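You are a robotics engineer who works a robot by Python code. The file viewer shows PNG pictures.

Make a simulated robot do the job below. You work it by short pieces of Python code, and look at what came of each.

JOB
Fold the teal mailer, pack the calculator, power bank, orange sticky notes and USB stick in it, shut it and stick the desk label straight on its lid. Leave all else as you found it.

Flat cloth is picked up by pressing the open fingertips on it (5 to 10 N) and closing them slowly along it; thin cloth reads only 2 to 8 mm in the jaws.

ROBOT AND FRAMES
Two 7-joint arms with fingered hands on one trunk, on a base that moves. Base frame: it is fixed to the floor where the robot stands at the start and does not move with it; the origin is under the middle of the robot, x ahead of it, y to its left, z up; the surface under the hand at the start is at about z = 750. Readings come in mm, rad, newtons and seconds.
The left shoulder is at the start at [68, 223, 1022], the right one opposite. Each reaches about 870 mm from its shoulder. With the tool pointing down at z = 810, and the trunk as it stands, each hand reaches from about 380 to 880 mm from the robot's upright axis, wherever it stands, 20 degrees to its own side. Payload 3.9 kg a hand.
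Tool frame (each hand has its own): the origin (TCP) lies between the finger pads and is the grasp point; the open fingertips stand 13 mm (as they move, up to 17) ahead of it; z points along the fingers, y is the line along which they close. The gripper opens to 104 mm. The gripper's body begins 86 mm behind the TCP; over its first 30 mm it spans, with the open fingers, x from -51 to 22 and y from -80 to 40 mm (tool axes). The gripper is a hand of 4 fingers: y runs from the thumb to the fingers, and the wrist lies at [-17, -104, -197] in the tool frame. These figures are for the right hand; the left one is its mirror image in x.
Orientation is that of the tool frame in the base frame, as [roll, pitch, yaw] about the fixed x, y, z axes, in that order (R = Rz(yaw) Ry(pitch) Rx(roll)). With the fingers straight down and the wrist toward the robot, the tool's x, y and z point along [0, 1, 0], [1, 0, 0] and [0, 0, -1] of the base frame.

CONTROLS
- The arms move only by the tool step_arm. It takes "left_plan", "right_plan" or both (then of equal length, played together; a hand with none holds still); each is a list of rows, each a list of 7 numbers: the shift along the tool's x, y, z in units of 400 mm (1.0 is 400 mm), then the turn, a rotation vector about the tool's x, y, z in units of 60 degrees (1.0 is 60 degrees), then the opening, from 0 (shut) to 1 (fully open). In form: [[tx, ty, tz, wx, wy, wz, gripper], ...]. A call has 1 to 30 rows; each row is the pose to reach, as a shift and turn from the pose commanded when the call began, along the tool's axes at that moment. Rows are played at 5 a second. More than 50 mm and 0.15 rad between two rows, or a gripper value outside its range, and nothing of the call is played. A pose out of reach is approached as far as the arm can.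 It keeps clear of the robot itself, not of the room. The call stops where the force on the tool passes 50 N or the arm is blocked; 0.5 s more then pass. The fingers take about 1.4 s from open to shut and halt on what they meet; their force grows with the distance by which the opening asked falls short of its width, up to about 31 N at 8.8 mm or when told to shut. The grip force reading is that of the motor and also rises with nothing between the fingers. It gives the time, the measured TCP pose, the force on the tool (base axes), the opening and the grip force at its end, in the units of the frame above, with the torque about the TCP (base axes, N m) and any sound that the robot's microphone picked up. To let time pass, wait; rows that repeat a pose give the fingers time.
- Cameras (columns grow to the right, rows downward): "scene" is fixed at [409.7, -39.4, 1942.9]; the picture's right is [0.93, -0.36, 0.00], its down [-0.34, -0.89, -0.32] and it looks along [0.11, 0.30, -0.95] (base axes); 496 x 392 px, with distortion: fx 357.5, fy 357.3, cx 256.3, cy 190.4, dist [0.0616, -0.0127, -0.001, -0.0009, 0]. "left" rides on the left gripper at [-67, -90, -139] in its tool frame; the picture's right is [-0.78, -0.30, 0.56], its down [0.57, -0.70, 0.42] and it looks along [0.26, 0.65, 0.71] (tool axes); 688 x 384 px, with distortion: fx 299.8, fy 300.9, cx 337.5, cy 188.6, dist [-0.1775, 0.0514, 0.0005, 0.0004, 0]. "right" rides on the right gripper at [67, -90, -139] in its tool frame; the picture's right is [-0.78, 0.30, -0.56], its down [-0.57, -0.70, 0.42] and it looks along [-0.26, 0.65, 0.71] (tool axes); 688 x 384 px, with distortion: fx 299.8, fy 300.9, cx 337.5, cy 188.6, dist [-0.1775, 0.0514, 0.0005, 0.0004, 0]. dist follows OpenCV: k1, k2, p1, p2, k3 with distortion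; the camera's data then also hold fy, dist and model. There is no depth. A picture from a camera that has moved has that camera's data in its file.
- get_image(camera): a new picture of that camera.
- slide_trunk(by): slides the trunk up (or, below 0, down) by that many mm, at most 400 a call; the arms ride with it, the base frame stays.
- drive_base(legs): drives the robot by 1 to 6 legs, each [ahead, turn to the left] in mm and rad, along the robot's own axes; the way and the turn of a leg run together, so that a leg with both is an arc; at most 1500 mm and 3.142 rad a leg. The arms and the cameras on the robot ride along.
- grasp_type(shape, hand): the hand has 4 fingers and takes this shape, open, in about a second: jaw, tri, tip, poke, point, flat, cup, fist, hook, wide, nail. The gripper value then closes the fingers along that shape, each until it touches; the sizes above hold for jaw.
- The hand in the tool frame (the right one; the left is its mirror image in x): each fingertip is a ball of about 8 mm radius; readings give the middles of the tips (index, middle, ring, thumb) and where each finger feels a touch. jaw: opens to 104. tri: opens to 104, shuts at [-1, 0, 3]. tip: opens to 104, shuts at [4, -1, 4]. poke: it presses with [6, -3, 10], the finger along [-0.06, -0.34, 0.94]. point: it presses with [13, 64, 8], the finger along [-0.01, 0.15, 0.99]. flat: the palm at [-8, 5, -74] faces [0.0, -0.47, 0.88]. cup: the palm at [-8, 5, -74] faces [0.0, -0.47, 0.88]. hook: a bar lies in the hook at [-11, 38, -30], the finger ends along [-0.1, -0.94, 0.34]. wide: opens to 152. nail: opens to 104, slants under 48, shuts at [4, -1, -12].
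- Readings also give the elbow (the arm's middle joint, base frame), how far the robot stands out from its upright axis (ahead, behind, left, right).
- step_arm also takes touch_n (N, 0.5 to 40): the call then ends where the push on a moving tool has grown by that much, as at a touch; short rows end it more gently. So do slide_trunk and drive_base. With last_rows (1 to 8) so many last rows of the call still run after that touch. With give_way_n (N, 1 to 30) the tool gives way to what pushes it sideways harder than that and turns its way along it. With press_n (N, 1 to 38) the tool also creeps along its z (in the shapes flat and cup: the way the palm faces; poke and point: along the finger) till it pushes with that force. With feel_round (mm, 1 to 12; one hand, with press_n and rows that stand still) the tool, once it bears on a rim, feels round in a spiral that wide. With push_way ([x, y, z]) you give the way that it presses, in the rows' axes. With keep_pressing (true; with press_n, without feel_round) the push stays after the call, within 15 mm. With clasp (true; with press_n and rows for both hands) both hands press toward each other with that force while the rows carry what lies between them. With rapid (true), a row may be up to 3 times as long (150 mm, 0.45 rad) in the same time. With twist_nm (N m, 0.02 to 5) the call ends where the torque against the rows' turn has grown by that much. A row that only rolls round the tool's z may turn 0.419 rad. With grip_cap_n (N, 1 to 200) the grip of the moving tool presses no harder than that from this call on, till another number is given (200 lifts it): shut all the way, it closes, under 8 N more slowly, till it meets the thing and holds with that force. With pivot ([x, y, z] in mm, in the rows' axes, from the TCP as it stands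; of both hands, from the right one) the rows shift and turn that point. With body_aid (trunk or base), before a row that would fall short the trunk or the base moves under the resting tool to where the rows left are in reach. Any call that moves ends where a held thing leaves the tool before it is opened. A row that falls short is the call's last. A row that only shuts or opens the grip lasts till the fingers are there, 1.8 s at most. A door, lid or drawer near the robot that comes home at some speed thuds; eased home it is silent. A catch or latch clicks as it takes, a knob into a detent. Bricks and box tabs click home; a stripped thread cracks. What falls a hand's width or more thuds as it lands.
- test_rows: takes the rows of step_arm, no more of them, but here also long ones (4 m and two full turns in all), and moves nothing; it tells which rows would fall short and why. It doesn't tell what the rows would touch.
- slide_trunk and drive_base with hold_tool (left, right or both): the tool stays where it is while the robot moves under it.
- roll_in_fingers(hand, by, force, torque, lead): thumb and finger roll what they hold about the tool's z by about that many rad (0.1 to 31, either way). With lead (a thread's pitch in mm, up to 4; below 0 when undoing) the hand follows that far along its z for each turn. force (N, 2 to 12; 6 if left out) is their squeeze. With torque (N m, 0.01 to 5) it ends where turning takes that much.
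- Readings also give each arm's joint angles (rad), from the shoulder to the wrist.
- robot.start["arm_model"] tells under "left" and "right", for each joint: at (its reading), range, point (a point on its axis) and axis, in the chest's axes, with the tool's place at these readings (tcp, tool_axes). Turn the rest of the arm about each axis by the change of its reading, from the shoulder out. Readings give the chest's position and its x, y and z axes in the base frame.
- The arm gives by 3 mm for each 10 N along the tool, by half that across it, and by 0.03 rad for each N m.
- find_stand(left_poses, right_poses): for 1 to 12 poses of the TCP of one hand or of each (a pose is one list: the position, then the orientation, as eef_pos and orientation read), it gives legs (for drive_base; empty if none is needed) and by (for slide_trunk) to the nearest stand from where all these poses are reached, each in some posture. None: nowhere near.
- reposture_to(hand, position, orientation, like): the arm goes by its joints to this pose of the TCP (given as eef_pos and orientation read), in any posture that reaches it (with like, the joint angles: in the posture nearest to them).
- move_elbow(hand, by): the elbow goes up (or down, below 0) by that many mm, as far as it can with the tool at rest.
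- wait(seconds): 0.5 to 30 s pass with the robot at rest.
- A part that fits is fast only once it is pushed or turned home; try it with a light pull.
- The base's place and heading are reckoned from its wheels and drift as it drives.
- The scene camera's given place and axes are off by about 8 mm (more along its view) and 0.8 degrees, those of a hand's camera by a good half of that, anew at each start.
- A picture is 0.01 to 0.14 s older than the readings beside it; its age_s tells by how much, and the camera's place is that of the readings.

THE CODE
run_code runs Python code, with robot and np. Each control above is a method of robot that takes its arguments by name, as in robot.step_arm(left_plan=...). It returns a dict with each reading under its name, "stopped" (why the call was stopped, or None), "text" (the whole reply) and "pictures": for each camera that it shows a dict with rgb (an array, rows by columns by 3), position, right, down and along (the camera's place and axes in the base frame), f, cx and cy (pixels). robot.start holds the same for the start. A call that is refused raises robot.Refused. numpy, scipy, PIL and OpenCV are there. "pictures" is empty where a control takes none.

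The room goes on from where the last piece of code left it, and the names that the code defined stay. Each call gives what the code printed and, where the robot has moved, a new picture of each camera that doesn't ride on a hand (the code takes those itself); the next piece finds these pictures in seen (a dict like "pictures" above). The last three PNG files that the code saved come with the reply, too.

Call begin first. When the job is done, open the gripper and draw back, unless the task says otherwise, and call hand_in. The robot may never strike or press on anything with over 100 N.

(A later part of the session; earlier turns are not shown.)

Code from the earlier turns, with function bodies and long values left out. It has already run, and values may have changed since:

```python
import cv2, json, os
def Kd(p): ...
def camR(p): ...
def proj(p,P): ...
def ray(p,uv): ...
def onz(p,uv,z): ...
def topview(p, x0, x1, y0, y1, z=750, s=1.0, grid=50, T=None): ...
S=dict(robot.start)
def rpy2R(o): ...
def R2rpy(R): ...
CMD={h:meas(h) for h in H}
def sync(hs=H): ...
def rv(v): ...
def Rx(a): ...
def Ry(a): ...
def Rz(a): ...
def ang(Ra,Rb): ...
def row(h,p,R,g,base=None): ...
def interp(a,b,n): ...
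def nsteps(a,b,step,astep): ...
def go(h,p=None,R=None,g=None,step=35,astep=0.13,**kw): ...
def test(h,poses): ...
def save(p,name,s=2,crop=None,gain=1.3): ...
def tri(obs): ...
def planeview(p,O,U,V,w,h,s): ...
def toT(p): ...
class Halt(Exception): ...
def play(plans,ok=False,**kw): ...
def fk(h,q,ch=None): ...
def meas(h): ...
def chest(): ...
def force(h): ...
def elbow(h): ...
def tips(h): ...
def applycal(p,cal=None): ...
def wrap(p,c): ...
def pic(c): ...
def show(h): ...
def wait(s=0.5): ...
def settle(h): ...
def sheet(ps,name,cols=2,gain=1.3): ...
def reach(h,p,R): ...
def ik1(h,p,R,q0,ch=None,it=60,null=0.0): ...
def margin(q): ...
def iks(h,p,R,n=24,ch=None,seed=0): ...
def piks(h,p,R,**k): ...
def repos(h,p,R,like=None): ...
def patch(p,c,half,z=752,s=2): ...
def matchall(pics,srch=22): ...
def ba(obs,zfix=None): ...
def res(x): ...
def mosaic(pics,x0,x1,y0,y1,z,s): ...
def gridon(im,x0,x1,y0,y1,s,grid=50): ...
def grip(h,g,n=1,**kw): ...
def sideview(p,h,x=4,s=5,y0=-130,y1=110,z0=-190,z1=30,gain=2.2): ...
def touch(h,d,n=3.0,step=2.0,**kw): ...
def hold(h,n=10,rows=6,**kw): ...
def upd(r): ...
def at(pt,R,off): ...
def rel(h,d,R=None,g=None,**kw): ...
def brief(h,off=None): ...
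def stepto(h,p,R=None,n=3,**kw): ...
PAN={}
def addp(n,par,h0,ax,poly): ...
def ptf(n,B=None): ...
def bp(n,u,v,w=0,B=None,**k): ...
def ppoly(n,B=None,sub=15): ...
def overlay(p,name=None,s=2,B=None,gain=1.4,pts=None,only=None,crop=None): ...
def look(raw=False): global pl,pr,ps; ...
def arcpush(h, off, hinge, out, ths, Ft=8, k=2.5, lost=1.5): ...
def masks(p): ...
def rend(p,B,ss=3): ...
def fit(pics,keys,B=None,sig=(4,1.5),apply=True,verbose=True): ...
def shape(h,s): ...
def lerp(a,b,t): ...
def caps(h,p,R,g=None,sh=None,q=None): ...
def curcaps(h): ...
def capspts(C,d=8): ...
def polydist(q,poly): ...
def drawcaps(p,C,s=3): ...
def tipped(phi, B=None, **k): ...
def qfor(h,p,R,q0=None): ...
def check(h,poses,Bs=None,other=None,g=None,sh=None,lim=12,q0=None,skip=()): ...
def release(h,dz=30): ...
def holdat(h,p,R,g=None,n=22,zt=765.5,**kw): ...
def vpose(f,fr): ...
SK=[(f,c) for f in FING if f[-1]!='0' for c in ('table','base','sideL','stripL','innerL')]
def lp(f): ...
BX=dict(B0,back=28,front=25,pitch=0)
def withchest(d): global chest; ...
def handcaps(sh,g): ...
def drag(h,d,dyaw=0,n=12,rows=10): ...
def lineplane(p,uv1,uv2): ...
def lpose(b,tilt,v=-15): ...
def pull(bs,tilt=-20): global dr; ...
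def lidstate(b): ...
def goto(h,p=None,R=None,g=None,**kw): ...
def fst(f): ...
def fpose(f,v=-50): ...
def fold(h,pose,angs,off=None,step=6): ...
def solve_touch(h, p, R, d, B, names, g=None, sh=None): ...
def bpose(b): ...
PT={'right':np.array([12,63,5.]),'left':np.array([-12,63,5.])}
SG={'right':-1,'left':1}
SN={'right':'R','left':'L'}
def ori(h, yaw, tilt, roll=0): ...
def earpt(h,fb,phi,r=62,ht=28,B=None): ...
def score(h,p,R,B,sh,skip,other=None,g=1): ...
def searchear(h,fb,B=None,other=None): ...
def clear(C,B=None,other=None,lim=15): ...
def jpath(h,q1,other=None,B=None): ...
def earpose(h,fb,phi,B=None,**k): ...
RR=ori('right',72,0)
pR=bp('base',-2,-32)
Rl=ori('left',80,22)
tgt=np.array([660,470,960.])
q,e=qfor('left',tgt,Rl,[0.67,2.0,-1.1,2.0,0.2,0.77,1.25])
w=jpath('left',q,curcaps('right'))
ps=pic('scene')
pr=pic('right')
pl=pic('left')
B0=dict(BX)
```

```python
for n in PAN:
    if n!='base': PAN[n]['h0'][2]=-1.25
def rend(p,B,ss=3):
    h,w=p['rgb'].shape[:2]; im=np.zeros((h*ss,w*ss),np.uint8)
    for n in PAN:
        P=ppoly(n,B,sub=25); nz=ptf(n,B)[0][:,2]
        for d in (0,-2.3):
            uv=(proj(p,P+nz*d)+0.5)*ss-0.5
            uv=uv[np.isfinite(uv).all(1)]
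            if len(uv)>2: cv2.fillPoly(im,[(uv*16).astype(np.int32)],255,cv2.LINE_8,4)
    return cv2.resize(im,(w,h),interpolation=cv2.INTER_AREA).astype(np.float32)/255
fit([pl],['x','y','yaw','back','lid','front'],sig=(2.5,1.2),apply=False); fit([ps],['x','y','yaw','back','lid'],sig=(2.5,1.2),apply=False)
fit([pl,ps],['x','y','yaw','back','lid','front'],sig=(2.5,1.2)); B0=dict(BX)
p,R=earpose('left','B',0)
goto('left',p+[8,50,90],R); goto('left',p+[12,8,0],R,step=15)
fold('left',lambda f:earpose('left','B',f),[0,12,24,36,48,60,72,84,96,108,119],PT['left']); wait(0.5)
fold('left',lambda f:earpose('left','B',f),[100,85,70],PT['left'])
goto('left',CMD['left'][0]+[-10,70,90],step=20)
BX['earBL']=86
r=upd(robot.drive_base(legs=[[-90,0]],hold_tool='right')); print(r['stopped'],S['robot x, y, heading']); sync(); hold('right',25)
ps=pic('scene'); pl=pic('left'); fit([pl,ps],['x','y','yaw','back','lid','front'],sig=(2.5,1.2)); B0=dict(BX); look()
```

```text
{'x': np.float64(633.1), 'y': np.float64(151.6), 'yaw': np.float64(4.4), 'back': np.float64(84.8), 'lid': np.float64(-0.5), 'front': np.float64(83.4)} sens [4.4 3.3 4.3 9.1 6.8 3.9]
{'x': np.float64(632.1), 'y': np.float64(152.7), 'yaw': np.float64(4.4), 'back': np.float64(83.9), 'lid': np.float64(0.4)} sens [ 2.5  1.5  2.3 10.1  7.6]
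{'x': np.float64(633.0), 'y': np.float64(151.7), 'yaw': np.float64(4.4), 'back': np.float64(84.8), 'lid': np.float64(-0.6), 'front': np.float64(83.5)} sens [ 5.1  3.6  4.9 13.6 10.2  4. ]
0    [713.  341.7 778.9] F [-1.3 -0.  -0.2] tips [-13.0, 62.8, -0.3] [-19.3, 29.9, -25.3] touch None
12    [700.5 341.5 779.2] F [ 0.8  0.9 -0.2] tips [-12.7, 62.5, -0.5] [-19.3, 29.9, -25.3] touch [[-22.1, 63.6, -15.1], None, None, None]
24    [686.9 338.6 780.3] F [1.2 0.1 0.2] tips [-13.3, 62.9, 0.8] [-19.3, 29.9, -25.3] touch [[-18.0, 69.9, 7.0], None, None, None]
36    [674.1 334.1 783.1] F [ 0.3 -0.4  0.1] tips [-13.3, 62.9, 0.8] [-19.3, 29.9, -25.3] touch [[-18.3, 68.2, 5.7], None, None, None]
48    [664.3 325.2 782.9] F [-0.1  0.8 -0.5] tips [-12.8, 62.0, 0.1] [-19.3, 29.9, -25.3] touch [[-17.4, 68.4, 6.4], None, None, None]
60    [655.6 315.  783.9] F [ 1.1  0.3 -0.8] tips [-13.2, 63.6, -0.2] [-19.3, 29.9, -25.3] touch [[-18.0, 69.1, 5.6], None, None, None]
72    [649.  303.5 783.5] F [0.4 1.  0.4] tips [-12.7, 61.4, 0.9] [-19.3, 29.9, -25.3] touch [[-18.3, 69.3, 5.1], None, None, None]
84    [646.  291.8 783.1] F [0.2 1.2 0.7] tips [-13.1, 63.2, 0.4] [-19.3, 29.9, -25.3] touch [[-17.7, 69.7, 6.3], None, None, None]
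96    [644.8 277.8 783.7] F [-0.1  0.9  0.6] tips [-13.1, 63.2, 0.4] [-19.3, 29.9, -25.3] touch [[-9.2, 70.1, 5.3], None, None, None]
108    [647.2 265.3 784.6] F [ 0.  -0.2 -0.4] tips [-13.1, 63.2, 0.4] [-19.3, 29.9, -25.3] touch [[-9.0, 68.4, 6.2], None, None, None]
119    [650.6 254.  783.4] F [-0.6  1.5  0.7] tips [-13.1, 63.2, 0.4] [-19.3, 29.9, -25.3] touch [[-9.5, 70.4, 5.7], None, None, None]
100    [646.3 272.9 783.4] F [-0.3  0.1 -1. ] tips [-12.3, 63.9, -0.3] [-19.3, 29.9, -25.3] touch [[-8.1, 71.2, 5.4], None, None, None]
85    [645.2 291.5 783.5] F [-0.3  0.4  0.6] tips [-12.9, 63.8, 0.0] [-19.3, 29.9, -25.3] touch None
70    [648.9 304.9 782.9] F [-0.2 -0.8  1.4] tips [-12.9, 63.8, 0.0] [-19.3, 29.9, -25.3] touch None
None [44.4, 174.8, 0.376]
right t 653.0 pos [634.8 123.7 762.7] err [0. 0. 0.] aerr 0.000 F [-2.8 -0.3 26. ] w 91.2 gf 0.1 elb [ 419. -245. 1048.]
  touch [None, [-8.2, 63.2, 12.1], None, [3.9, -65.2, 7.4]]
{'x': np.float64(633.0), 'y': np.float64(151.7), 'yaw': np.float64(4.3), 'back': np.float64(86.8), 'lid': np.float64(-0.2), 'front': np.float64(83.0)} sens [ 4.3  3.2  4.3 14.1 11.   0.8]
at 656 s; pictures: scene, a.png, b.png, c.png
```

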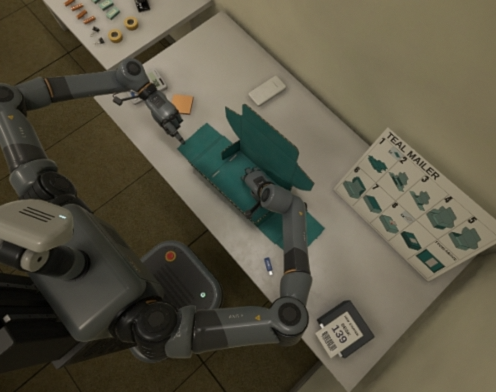

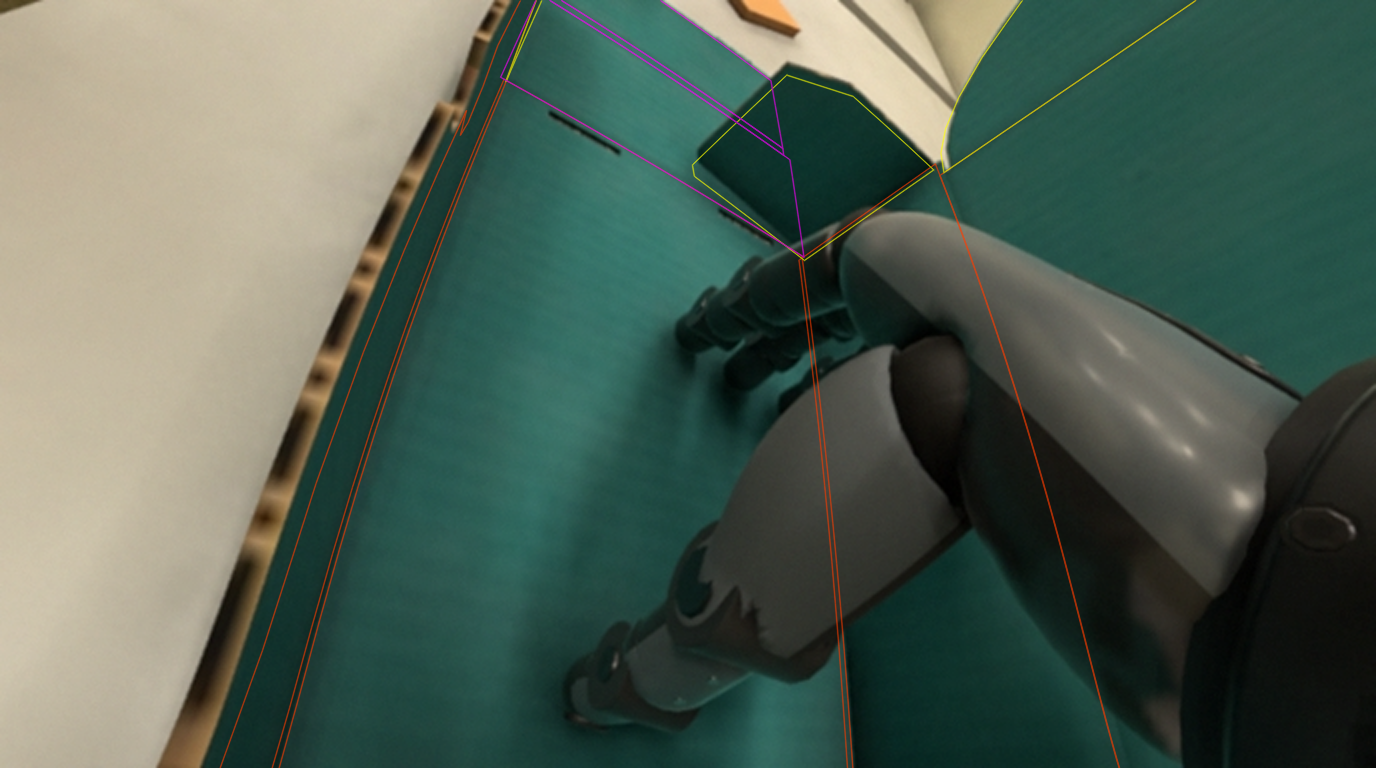

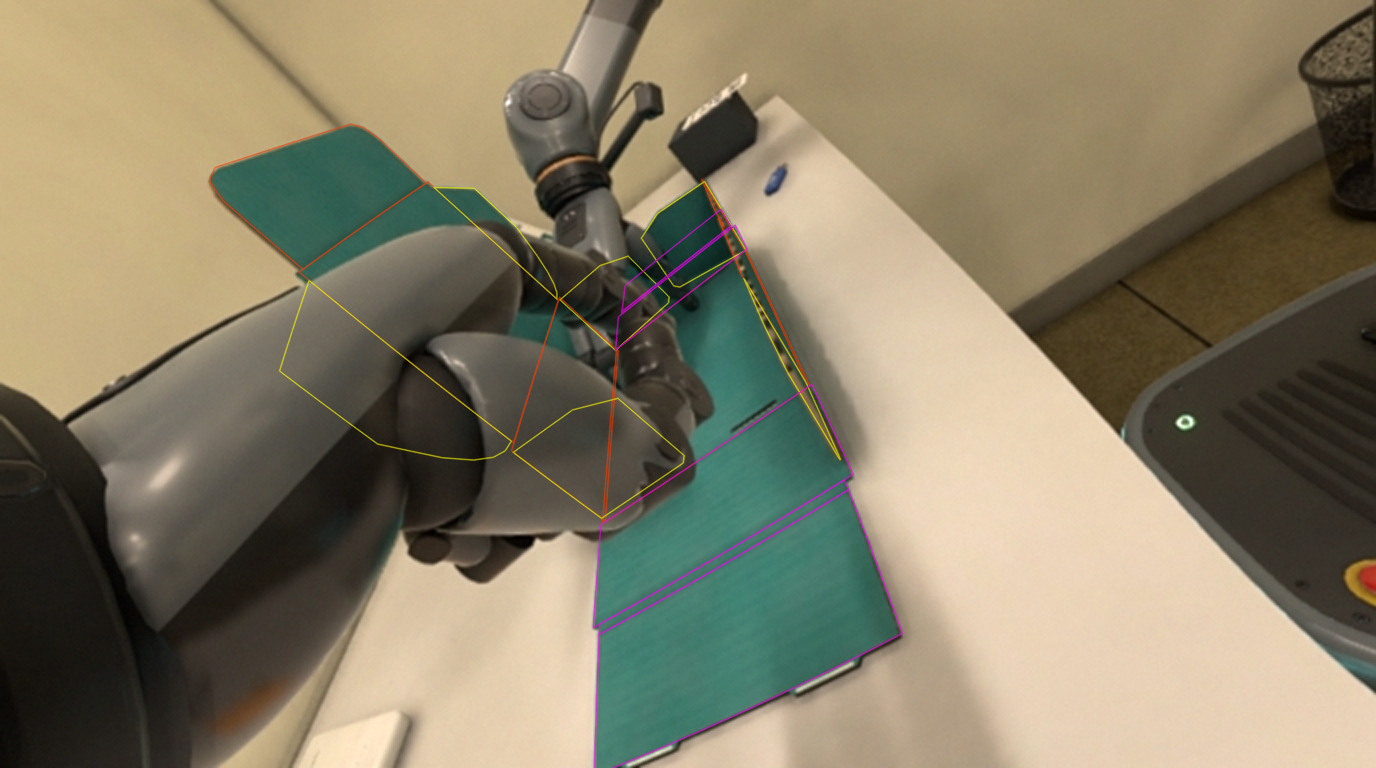

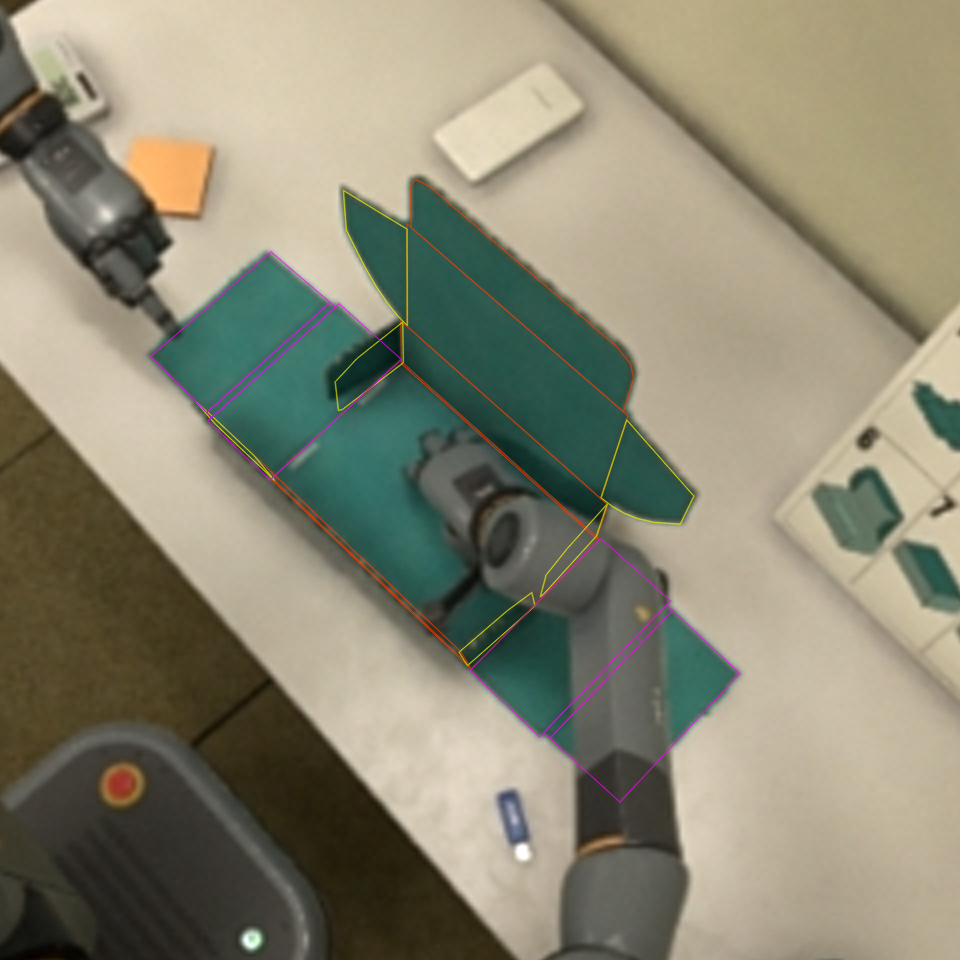

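```python
fit([pr,ps],['earBL'],sig=(2.5,1.2)); B0=dict(BX)
way=[earpose('left','B',f) for f in (60,90,118,134)]
check('left',way,[earpt('left','B',f)[1] for f in (60,90,118,134)],curcaps('right'),lim=20)
p,R=earpose('left','B',62); goto('left',p+[0,25,20],R)
fold('left',lambda f:earpose('left','B',f),[70,90,108,120,133],PT['left']); wait(0.5)
fold('left',lambda f:earpose('left','B',f),[110,90,72],PT['left'])
go('left',CMD['left'][0]+[-10,70,30],verbose=False)
pr=pic('right'); ps=pic('scene'); BX['earBL']=86; fit([pr,ps],['earBL'],sig=(2.5,1.2)); B0=dict(BX)
p,R=earpose('left','F',0)
way=[(p+[-18,50,30],R),(p+[-18,5,0],R)]+[earpose('left','F',f) for f in (0,30,60,90,122)]
check('left',way,[B0,B0]+[earpt('left','F',f)[1] for f in (0,30,60,90,122)],curcaps('right'),lim=20); print(test('left',way).split('\n')[0])
```

```text
{'earBL': np.float64(76.8)} sens [1.1]
0 [663. 376. 763.] ik 0 m 0.82 [(0, 'index2', 'earBL'), (6, 'index1', 'earBL'), (18, 'index0', 'earBL')]
1 [646. 346. 764.] ik 0 m 1.03 [(0, 'index2', 'earBL'), (7, 'index1', 'earBL')]
2 [646. 316. 764.] ik 0 m 1.03 [(0, 'index2', 'earBL'), (7, 'index1', 'earBL'), (18, 'palm', 'dustL')]
3 [652. 301. 763.] ik 0 m 1.00 [(0, 'index2', 'earBL'), (6, 'index1', 'earBL'), (9, 'palm', 'dustL'), (16, 'ring0', 'back'), (16, 'ring0', 'dustL'), (16, 'ring0', 'earBL'), (16, 'ring1', 'earBL')]
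70    [651.1 305.8 782.2] F [-0.7  0.5  0.2] tips [-12.9, 63.8, 0.0] [-19.3, 29.9, -25.3] touch None
90    [644.3 284.3 783.6] F [ 0.4 -0.3  1.7] tips [-12.9, 63.8, 0.0] [-19.3, 29.9, -25.3] touch None
108    [646.6 265.1 782.5] F [-0.5  0.4  0.7] tips [-13.7, 64.1, 0.8] [-19.3, 29.9, -25.3] touch [[-8.9, 70.8, 6.0], None, None, None]
120    [651.  251.9 783.9] F [ 0.6  0.7 -0.7] tips [-12.9, 61.1, 0.2] [-19.3, 29.9, -25.3] touch [[-9.5, 69.0, 5.4], None, None, None]
133    [656.9 241.2 782.4] F [-0.8  1.5  0.1] tips [-13.1, 63.5, -0.3] [-19.3, 29.9, -25.3] touch [[-9.0, 70.3, 5.5], None, None, None]
110    [645.1 263.5 782.2] F [-0.   1.1 -0.8] tips [-13.1, 63.5, -0.3] [-19.3, 29.9, -25.3] touch [[-9.1, 69.9, 6.2], None, None, None]
90    [645.5 284.6 782.2] F [0.7 0.3 0.4] tips [-13.1, 63.5, -0.3] [-19.3, 29.9, -25.3] touch None
72    [650.2 304.8 784. ] F [-0.1  0.6 -0.4] tips [-13.1, 63.5, -0.3] [-19.3, 29.9, -25.3] touch None
{'earBL': np.float64(88.8)} sens [1.5]
0 [472. 431. 794.] ik 29 m 0.00 []
1 [472. 386. 764.] ik 35 m 0.00 [(17, 'index2', 'earFL'), (19, 'index2', 'table'), (20, 'index1', 'earFL')]
2 [490. 381. 764.] ik 0 m 0.04 [(0, 'index2', 'earFL'), (2, 'index1', 'earFL'), (8, 'index0', 'earFL'), (19, 'index2', 'sideL'), (19, 'index2', 'table')]
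3 [528. 383. 768.] ik 121 m 0.00 [(0, 'index2', 'earFL'), (4, 'index1', 'earFL'), (14, 'index0', 'earFL')]
4 [562. 369. 771.] ik 174 m 0.00 [(0, 'index2', 'earFL'), (6, 'index1', 'earFL'), (17, 'index0', 'earFL')]
5 [584. 342. 773.] ik 236 m 0.00 [(0, 'index2', 'earFL'), (6, 'index1', 'earFL'), (18, 'index0', 'earFL')]
6 [590. 309. 772.] ik 254 m 0.00 [(0, 'index2', 'earFL'), (5, 'index1', 'earFL'), (13, 'ring0', 'earBL'), (14, 'ring1', 'earBL'), (15, 'index0', 'earFL'), (17, 'middle0', 'earBL'), (17, 'middle1', 'earBL')]
every row is in reach
at 675 s; pictures: scene
```

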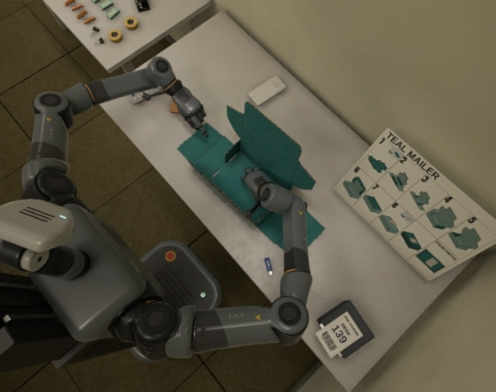

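```python
def earpose(h,fb,phi,B=None,**k):
    c,Bx=earpt(h,fb,phi,B=B,**k)
    R=ori(h,58+17*phi/118,20) if fb=='F' else ori(h,102-22*phi/118,22)
    return at(c,R,PT[h]),R
p,R=earpose('left','F',0)
goto('left',p+[-10,70,30],R); goto('left',p+[-16,8,0],R,step=15); show('left')
fold('left',lambda f:earpose('left','F',f),[0,12,24,36,48,60,72,84,96,108,121],PT['left']); wait(0.5)
fold('left',lambda f:earpose('left','F',f),[100,85,70],PT['left'])
goto('left',CMD['left'][0]+[30,90,110],ori('left',80,10),step=20)
BX['earFL']=86; look(); fit([pr,pl,ps],['x','y','yaw','back','front','earFL','earBL'],sig=(2.5,1.2)); look()
```

```text
left t 681.9 pos [482.3 393.5 763.1] err [-0.1  1.4  2.1] aerr 0.005 F [0.3 0.5 0.1] w 95.8 gf 0.0 elb [ 183.  656. 1157.]
0    [525.5 328.2 778.5] F [ 0.2  0.2 -0.6] tips [-13.1, 63.5, -0.3] [-19.3, 29.9, -25.3] touch None
12    [536.9 328.5 779.8] F [-1.6 -0.7 -0.2] tips [-13.1, 63.5, -0.3] [-19.3, 29.9, -25.3] touch [[-8.2, 70.0, 6.7], None, None, None]
24    [551.2 328.7 780.9] F [-0.7  0.6 -0.5] tips [-12.9, 62.4, 0.2] [-19.3, 29.9, -25.3] touch [[-9.1, 69.2, 6.3], None, None, None]
36    [564.8 324.3 782. ] F [-1.3  0.7 -0.1] tips [-12.7, 62.8, 0.0] [-19.3, 29.9, -25.3] touch [[-8.8, 69.6, 5.7], None, None, None]
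48    [574.6 317.3 784.4] F [-0.3  0.6 -0.8] tips [-12.7, 62.8, 0.0] [-19.3, 29.9, -25.3] touch [[-9.8, 69.6, 5.7], None, None, None]
60    [583.5 309.1 785.8] F [ 0.2  0.2 -0.9] tips [-12.7, 62.8, 0.0] [-19.3, 29.9, -25.3] touch [[-8.5, 69.8, 5.2], None, None, None]
72    [591.5 299.5 785. ] F [ 0.   1.3 -0.1] tips [-13.5, 63.4, -0.9] [-19.3, 29.9, -25.3] touch [[-8.5, 69.4, 5.7], None, None, None]
84    [598.2 286.8 785.7] F [-0.8  1.4  0. ] tips [-12.5, 63.6, 0.4] [-19.3, 29.9, -25.3] touch [[-17.7, 68.7, 6.1], None, None, None]
96    [600.6 275.  786.4] F [-0.9  0.2 -1.2] tips [-13.1, 62.4, -1.4] [-19.3, 29.9, -25.3] touch [[-17.6, 69.3, 6.4], None, None, None]
108    [600.3 261.4 787.2] F [-0.   0.2 -0.2] tips [-13.5, 61.9, 0.6] [-19.3, 29.9, -25.3] touch [[-18.7, 68.3, 6.1], None, None, None]
121    [598.4 245.6 786.1] F [ 1.   0.7 -0.2] tips [-13.1, 63.4, 0.2] [-19.3, 29.9, -25.3] touch [[-18.0, 69.8, 5.3], None, None, None]
100    [601.4 269.  785.9] F [0.5 0.  1.1] tips [-12.7, 62.6, 1.0] [-19.3, 29.9, -25.3] touch [[-18.2, 69.6, 5.1], None, None, None]
85    [598.9 286.  787.1] F [-0.5 -1.  -0.2] tips [-12.3, 62.8, 0.1] [-19.3, 29.9, -25.3] touch None
70    [592.8 301.1 787.4] F [ 0.4  0.4 -0.3] tips [-12.3, 62.8, 0.1] [-19.3, 29.9, -25.3] touch None
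{'x': np.float64(633.2), 'y': np.float64(153.5), 'yaw': np.float64(4.0), 'back': np.float64(84.7), 'front': np.float64(83.4), 'earFL': np.float64(78.7), 'earBL': np.float64(90.6)} sens [18.6 13.4  8.4 20.5 16.7  1.1  1.7]
at 707 s; pictures: scene, a.png, b.png, c.png
```

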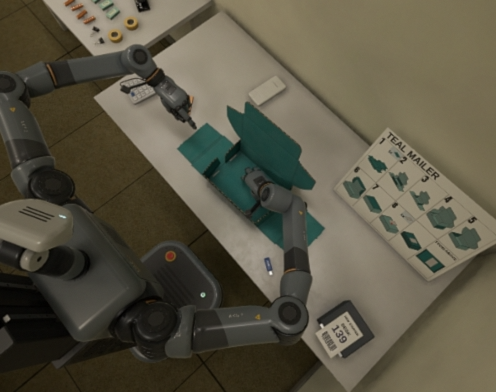

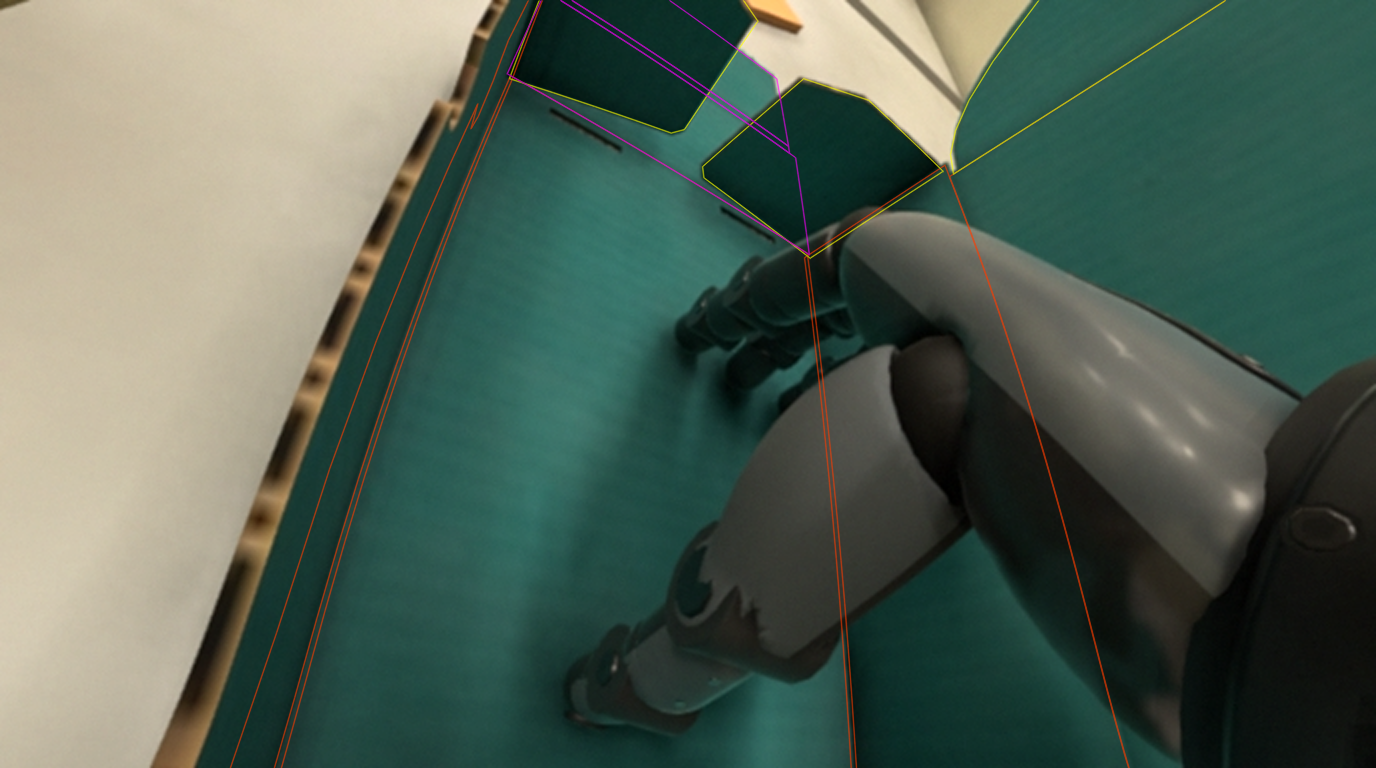

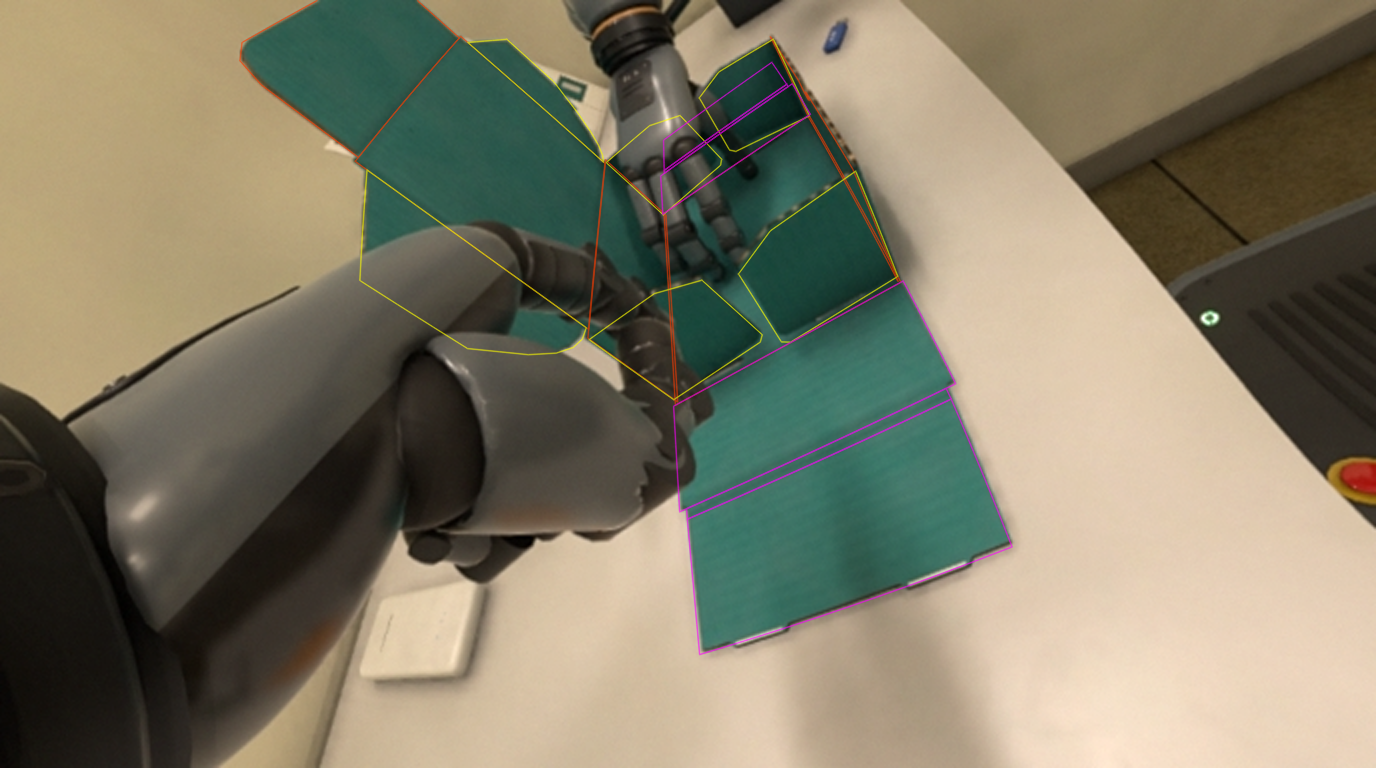

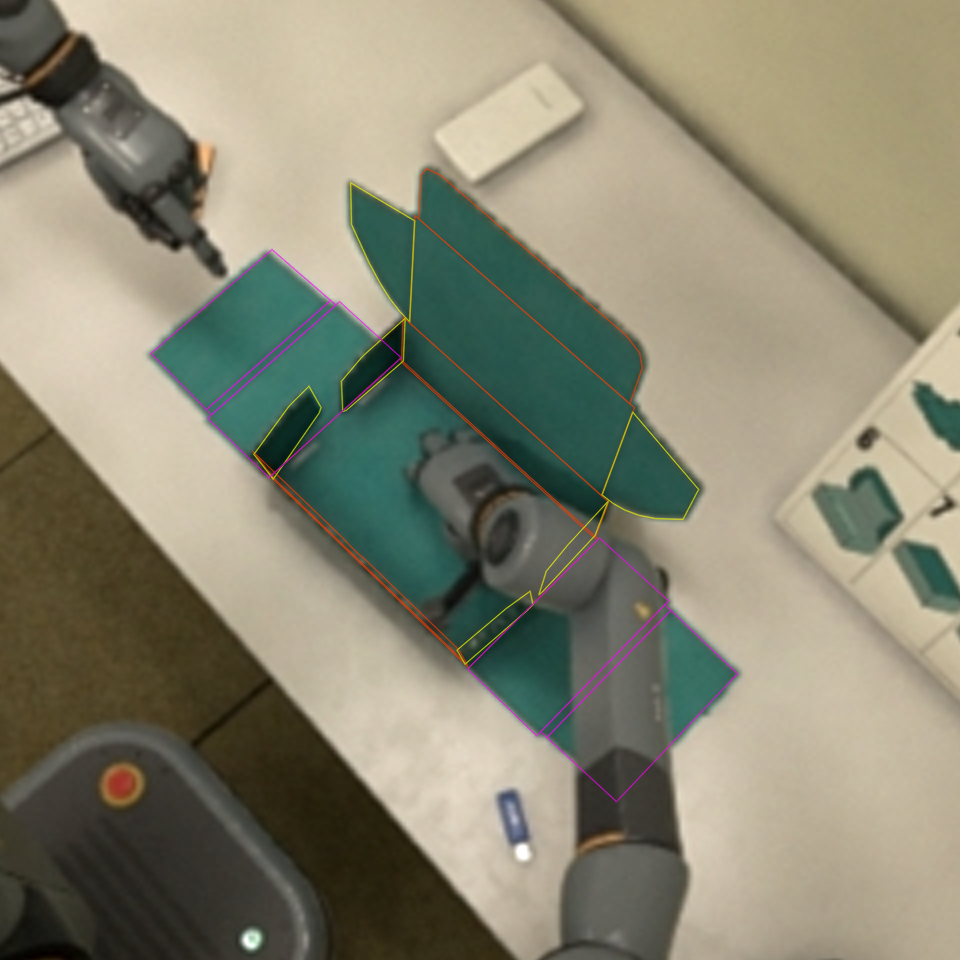

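```python
B0=dict(BX)
p,R=earpose('left','F',62); goto('left',p+[0,25,20],R)
fold('left',lambda f:earpose('left','F',f),[72,92,110,122,132],PT['left']); wait(0.5)
fold('left',lambda f:earpose('left','F',f),[110,90,72],PT['left'])
go('left',CMD['left'][0]+[-20,50,10],verbose=False)
Rf=ori('left',45,15)
def fp(f): return at(bp('front',-145,95,-11,B=dict(B0,front=f)),Rf,PT['left']),Rf
way=[(fp(80)[0]+[-25,70,0],Rf),(fp(80)[0]+[-15,0,0],Rf),fp(92)]
check('left',way,[B0,B0,dict(B0,front=92)],curcaps('right'),lim=20); print(test('left',way).split('\n')[0])
```

```text
72    [593.4 302.5 785.9] F [ 0.4 -1.  -0.7] tips [-12.3, 62.8, 0.1] [-19.3, 29.9, -25.3] touch None
92    [599.9 281.  786.2] F [-0.3 -0.2  0.7] tips [-12.3, 62.8, 0.1] [-19.3, 29.9, -25.3] touch None
110    [600.9 260.  785.2] F [-0.2  0.4 -0.2] tips [-12.3, 62.8, 0.1] [-19.3, 29.9, -25.3] touch [[-18.0, 69.7, 5.4], None, None, None]
122    [599.6 248.1 786.7] F [-0.   1.1  0.4] tips [-12.8, 63.3, -0.5] [-19.3, 29.9, -25.3] touch [[-17.8, 69.7, 5.8], None, None, None]
132    [595.2 238.4 786.1] F [1.1 1.  0.6] tips [-12.8, 63.3, -0.5] [-19.3, 29.9, -25.3] touch [[-18.3, 68.4, 6.3], None, None, None]
110    [601.9 261.2 784.2] F [0.5 1.3 0.9] tips [-13.5, 63.6, 0.9] [-19.3, 29.9, -25.3] touch None
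90    [600.9 282.7 786.4] F [ 1.   0.1 -0.3] tips [-13.5, 63.6, 0.9] [-19.3, 29.9, -25.3] touch None
72    [594.4 299.5 786.5] F [ 0.4  0.5 -0.1] tips [-13.5, 63.6, 0.9] [-19.3, 29.9, -25.3] touch None
0 [461. 361. 801.] ik 66 m 0.00 []
1 [471. 291. 801.] ik 45 m 0.00 [(19, 'index2', 'front')]
2 [499. 292. 804.] ik 7 m 0.00 [(0, 'index2', 'front'), (4, 'index1', 'front'), (16, 'index0', 'front'), (16, 'index1', 'earFL'), (17, 'index2', 'earFL'), (17, 'middle0', 'front'), (18, 'middle0', 'earFL')]
every row is in reach
at 724 s; pictures: scene
```

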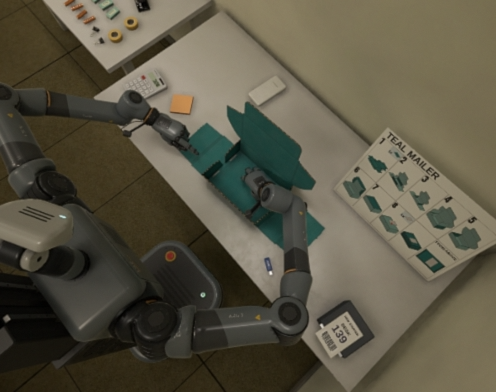

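```python
goto('left',*way[0],step=15); go('left',*way[1],step=15); fold('left',fp,[84,88,92,94,84],PT['left']); go('left',*way[1],step=10,verbose=False); go('left',*way[0],step=20,verbose=False)
goto('left',[600,450,890],ori('left',80,10)); show('left')
BX.update(earFL=88,front=86); look(); fit([pr,pl,ps],['x','y','yaw','back','front','earFL','earBL'],sig=(2.5,1.2)); look()
```

```text
left t 732.0 pos [471.1 290.8 801.2] err [ 0.4 -0.2  0.6] aerr 0.002 F [-0.2 -1.  -0.9] w 0.1 gf 0.0 elb [118. 632. 927.]
84    [527.  239.9 813.2] F [-1.2 -0.1  0.6] tips [-13.5, 63.6, 0.9] [-19.3, 29.9, -25.3] touch [[-8.8, 69.9, 5.7], None, None, None]
88    [532.2 240.8 814.9] F [-0.4 -0.4  0. ] tips [-13.5, 63.6, 0.9] [-19.3, 29.9, -25.3] touch [[-9.0, 69.7, 6.2], None, None, None]
92    [536.2 240.9 816.8] F [ 0.1 -0.6 -0.6] tips [-13.6, 61.6, 0.5] [-19.3, 29.9, -25.3] touch [[-8.8, 70.5, 5.7], None, None, None]
94    [539.  241.2 816. ] F [-3.5 -1.7 -0.1] tips [-13.6, 61.6, 0.5] [-19.3, 29.9, -25.3] touch [[-8.8, 69.3, 6.0], None, None, None]
84    [529.1 241.9 816.1] F [-1.3  0.3  0.4] tips [-12.7, 63.9, -0.8] [-19.3, 29.9, -25.3] touch None
left t 741.8 pos [599.9 447.9 889.9] err [-0.1 -2.1 -0.1] aerr 0.004 F [0.4 0.4 1. ] w 0.0 gf 0.1 elb [270. 622. 940.]
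{'x': np.float64(634.3), 'y': np.float64(151.4), 'yaw': np.float64(4.6), 'back': np.float64(83.8), 'front': np.float64(87.2), 'earFL': np.float64(93.9), 'earBL': np.float64(89.4)} sens [ 9.   6.6  7.  19.7  6.5  0.9  1.7]
at 745 s; pictures: scene, a.png, b.png, c.png
```

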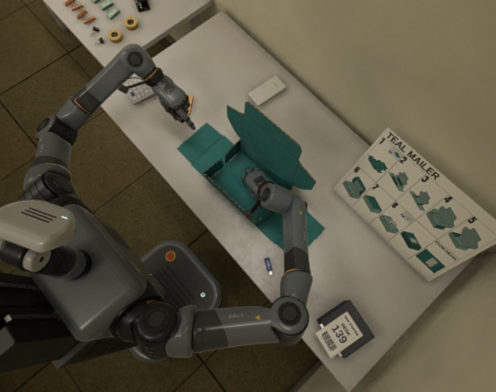

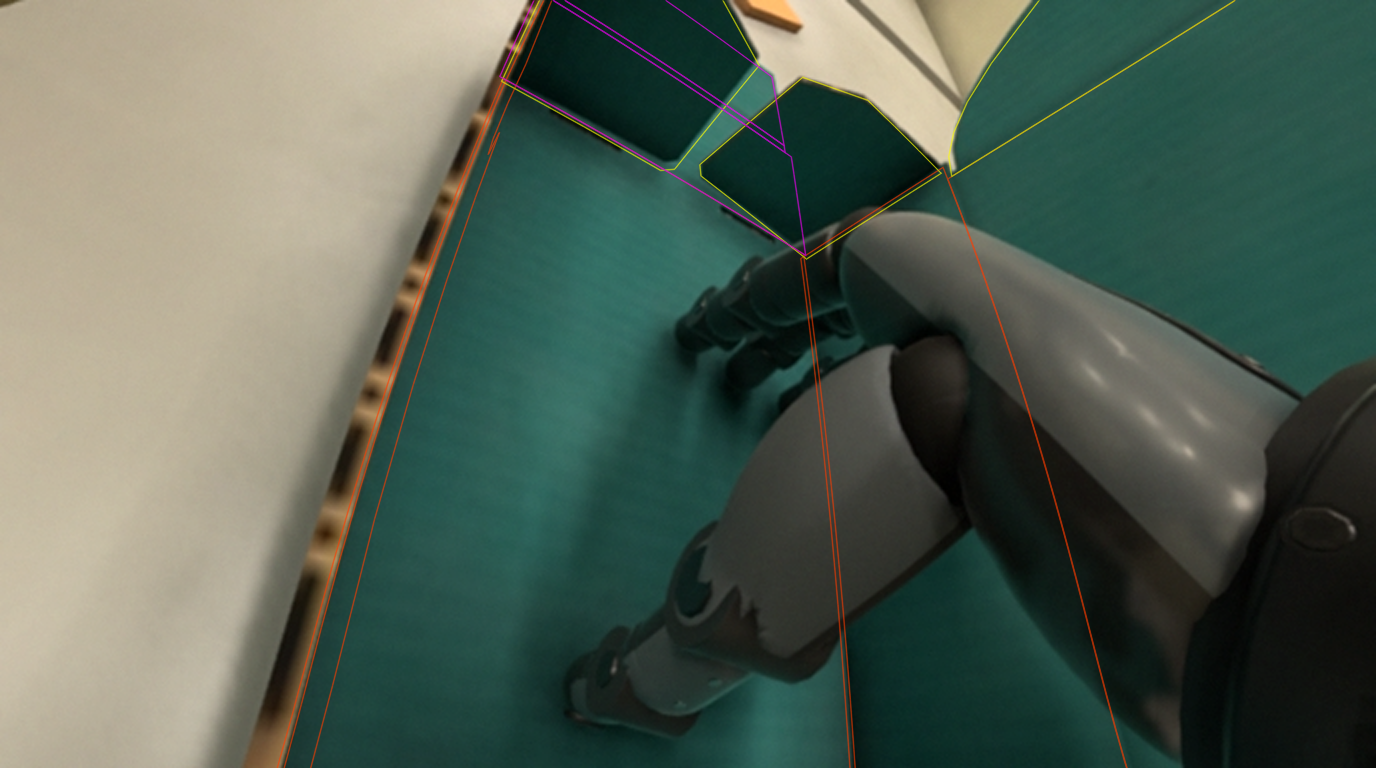

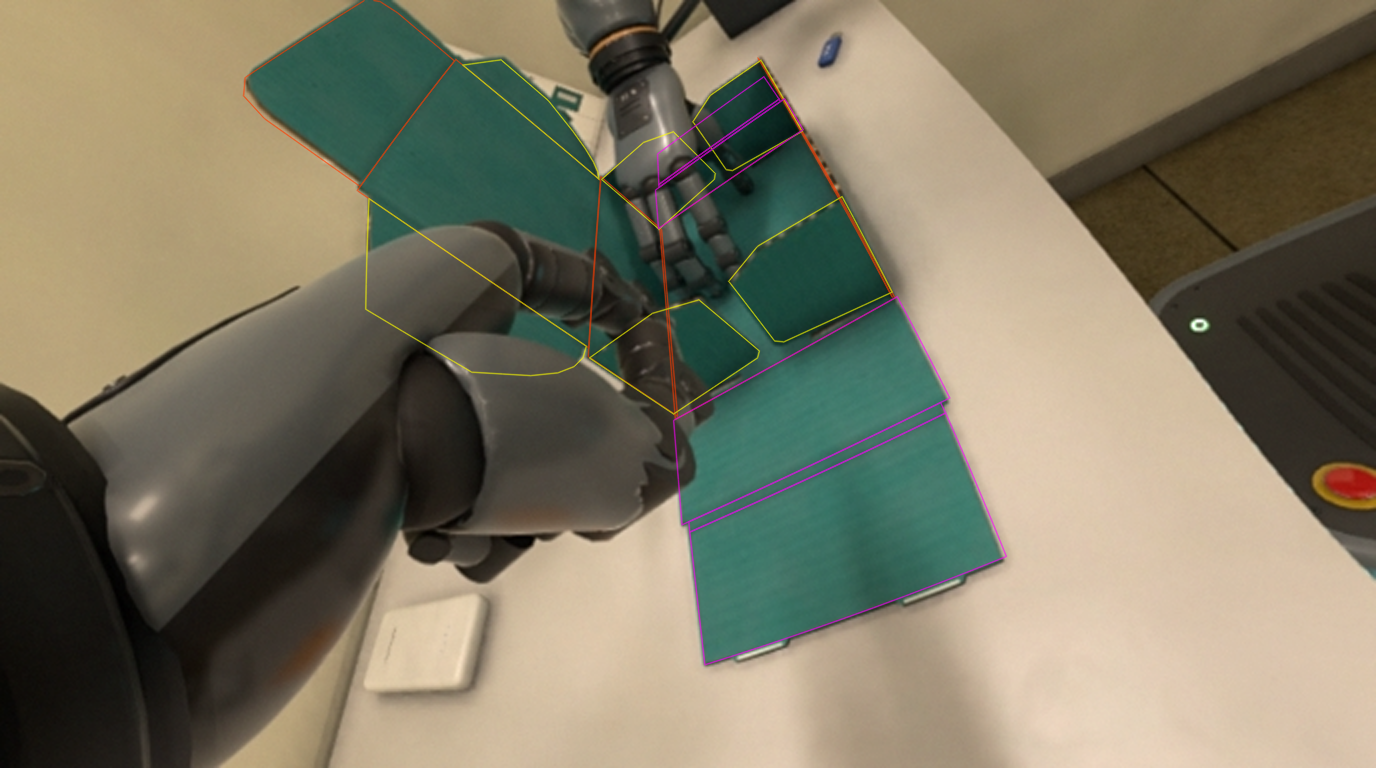

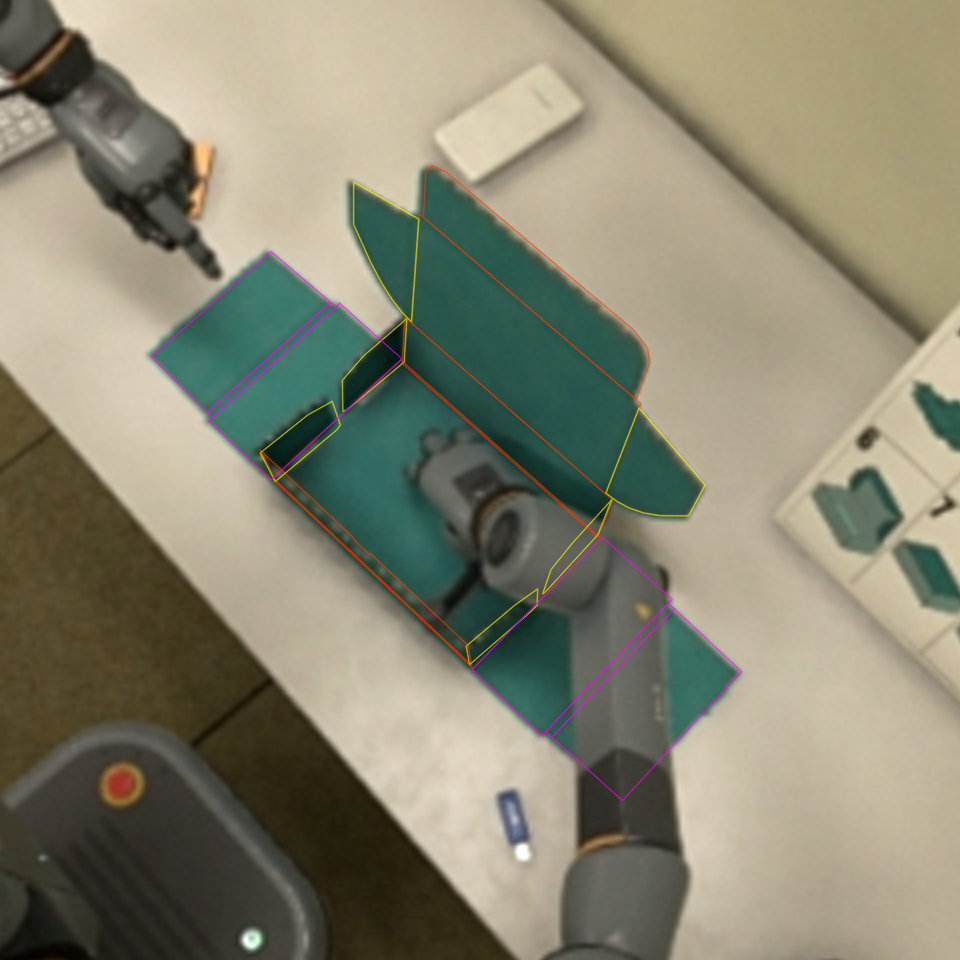

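```python
BX.update(x=633,y=151.8,yaw=4.3,front=85.5,back=85,earFL=90,earBL=89); B0=dict(BX)
NT={'right':np.array([5,-35,3.]),'left':np.array([-5,-35,3.])}
TBS={'right':np.array([0.7,-31,-13.]),'left':np.array([-0.7,-31,-13.])}
shape('left','nail'); grip('left',0.55,5,verbose=False); print(S['left_fingertips'])
def sst(h,a,g,B=None): return dict(B or B0,**{'side'+SN[h]:a,'strip'+SN[h]:g/2,'inner'+SN[h]:g/2})
def npose(h,g,tilt=12):
    R=ori(h,76,tilt); return at(bp('inner'+SN[h],0,SG[h]*292,-1.5,B=sst(h,0,g)),R,NT[h]),R
seq=[(0,12),(30,12),(60,15),(80,20),(100,28)]
check('left',[npose('left',*s) for s in seq],[sst('left',0,s[0]) for s in seq],curcaps('right'),lim=20)
```

```text
[[-10.2, 35.1, -6.1], [11.0, -3.0, -44.4], [30.2, -7.6, -54.0], [-0.9, -37.1, -7.4]]
0 [626. 413. 761.] ik 0 m 0.73 [(0, 'thumb2', 'innerL'), (1, 'thumb2', 'table'), (7, 'thumb1', 'table'), (12, 'index2', 'innerL'), (12, 'thumb1', 'innerL'), (14, 'index2', 'stripL'), (15, 'index2', 'table')]
1 [627. 402. 802.] ik 0 m 0.76 [(0, 'thumb2', 'innerL'), (12, 'thumb1', 'innerL')]
2 [629. 374. 834.] ik 0 m 0.83 [(0, 'thumb2', 'innerL'), (13, 'thumb1', 'innerL')]
3 [631. 349. 847.] ik 0 m 0.91 [(0, 'thumb2', 'innerL'), (13, 'thumb1', 'innerL')]
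4 [632. 323. 853.] ik 0 m 0.90 [(0, 'thumb2', 'innerL'), (13, 'thumb1', 'innerL')]
at 750 s; pictures: scene
```

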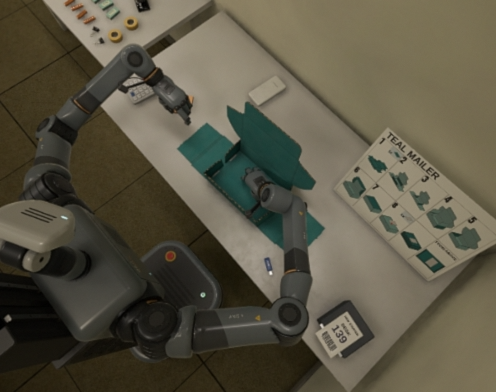

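```python
def nail_start(h,F=11):
    p,R=npose(h,0); out=Rz(BX['yaw'])@np.array([0,SG[h],0.])
    goto(h,p+out*8+[0,0,50],R); goto(h,p+out*8+[0,0,9],R,step=12)
    touch(h,[0,0,-16],n=2,step=0.8,verbose=False); brief(h,NT[h])
    stepto(h,CMD[h][0]+[0,0,-1.2])
    for i in range(12):
        stepto(h,CMD[h][0]-out*2); brief(h,NT[h])
        if force(h)@out>F: break
    return out
hold('right',28)
out=nail_start('left')
hg=bp('base',0,210.5,-1.25)
ok=arcpush('left',NT['left'],hg,out,[0,1.5,3,5,8,11,14,18,22,26,30,35,40,45],Ft=11)
BX.update(sst('left',0,42)); look()
```

```text
right t 753.9 pos [635.9 124.3 763.4] err [0. 0. 0.] aerr 0.000 F [-1.4 -2.7 28.5] w 90.8 gf 0.0 elb [ 420. -243. 1044.]
  touch [None, [-8.8, 62.8, 12.6], None, [3.3, -65.5, 9.3]]
STOPPED: stopped in row 17 (left hand): the force on the tool changed by as much as was asked; the commanded pose now lies on the row's line, as far along as the tool got
   [611.4 451.  751.2] F [-0.1  0.   2.2] tips [-10.2, 35.1, -6.1] [-0.9, -37.1, -7.4] touch [None, None, None, [-5.9, -35.0, 3.1]]
   [612.  450.6 750.9] F [-0.7  1.8  4.4] tips [-10.2, 35.1, -6.1] [-0.2, -38.4, -6.7] touch [None, None, None, [-4.6, -37.6, 3.5]]
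   [610.5 449.9 749. ] F [-0.2  1.5  3.9] tips [-10.2, 35.1, -6.1] [-0.4, -36.6, -6.7] touch [None, None, None, [-4.9, -34.6, 2.9]]
   [612.  446.2 750.7] F [0.6 1.5 4.4] tips [-10.2, 35.1, -6.1] [-0.4, -36.6, -6.7] touch [None, None, None, [-4.6, -36.3, 2.8]]
   [611.6 444.6 750.1] F [-0.8  2.   5.7] tips [-10.2, 35.1, -6.1] [-0.6, -37.0, -7.6] touch [None, None, None, [-5.2, -35.3, 3.1]]
   [612.9 442.8 749.8] F [0.1 2.3 5.6] tips [-10.2, 35.1, -6.1] [0.3, -36.8, -6.3] touch [None, None, None, [-5.5, -34.8, 2.7]]
   [612.9 440.9 751. ] F [-0.3  3.1  4.5] tips [-10.2, 35.1, -6.1] [0.6, -37.8, -7.1] touch [None, None, None, [-4.3, -34.5, 1.7]]
   [612.2 440.  750.7] F [-1.4  6.5  5.3] tips [-10.2, 35.1, -6.1] [0.6, -37.8, -7.1] touch [None, None, None, [-3.3, -35.4, 2.0]]
   [611.1 438.7 749.6] F [-0.8  9.4  7.1] tips [-10.2, 35.1, -6.1] [0.0, -39.7, -7.1] touch [None, None, None, [-2.7, -36.4, 1.8]]
   [610.7 438.4 749.3] F [-1.5 14.9  6.6] tips [-10.2, 35.1, -6.1] [0.0, -39.7, -7.1] touch [None, None, None, [-3.1, -37.2, 0.9]]
th 0 r 71.5 | meas th -1.2 r 76.9 Fr 13.4 Ft 4.1 [None, None, None, [-3.3, -36.3, 2.5]]
th 2 r 72.5 | meas th -0.4 r 78.0 Fr 10.2 Ft 0.2 [None, None, None, [-3.8, -37.1, 3.4]]
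th 3 r 72.2 | meas th 0.5 r 78.1 Fr 14.2 Ft -1.0 [None, None, None, [-4.6, -36.7, 3.2]]
th 5 r 73.4 | meas th 2.8 r 79.6 Fr 13.4 Ft -1.3 [None, None, None, [-5.0, -36.4, 2.2]]
th 8 r 74.4 | meas th 6.0 r 79.2 Fr 12.0 Ft -1.4 [None, None, None, [-4.8, -35.4, 1.8]]
th 11 r 74.8 | meas th 8.3 r 79.1 Fr 10.5 Ft -1.2 [None, None, None, [-5.2, -36.6, 3.1]]
th 14 r 74.6 | meas th 11.9 r 78.9 Fr 10.1 Ft -1.3 [None, None, None, [-5.8, -35.5, 3.7]]
th 18 r 74.3 | meas th 15.4 r 80.3 Fr 10.4 Ft -1.9 [None, None, None, [-5.5, -36.8, 2.7]]
th 22 r 74.0 | meas th 19.8 r 79.1 Fr 12.2 Ft -2.1 [None, None, None, [-4.1, -37.1, 2.9]]
th 26 r 74.5 | meas th 23.9 r 80.4 Fr 12.5 Ft -2.4 [None, None, None, [-4.5, -35.8, 2.9]]
th 30 r 75.1 | meas th 26.8 r 79.9 Fr 10.7 Ft -1.1 [None, None, None, [-5.2, -35.8, 2.7]]
th 35 r 75.0 | meas th 33.3 r 80.2 Fr 11.8 Ft -2.7 [None, None, None, [-4.4, -37.2, 3.7]]
th 40 r 75.3 | meas th 38.0 r 81.7 Fr 13.1 Ft -2.3 [None, None, None, [-5.5, -33.7, 1.7]]
th 45 r 76.1 | meas th 43.8 r 81.1 Fr 11.2 Ft -2.5 [None, None, None, [-5.4, -37.4, 3.7]]
at 789 s; pictures: scene, a.png, b.png, c.png
```

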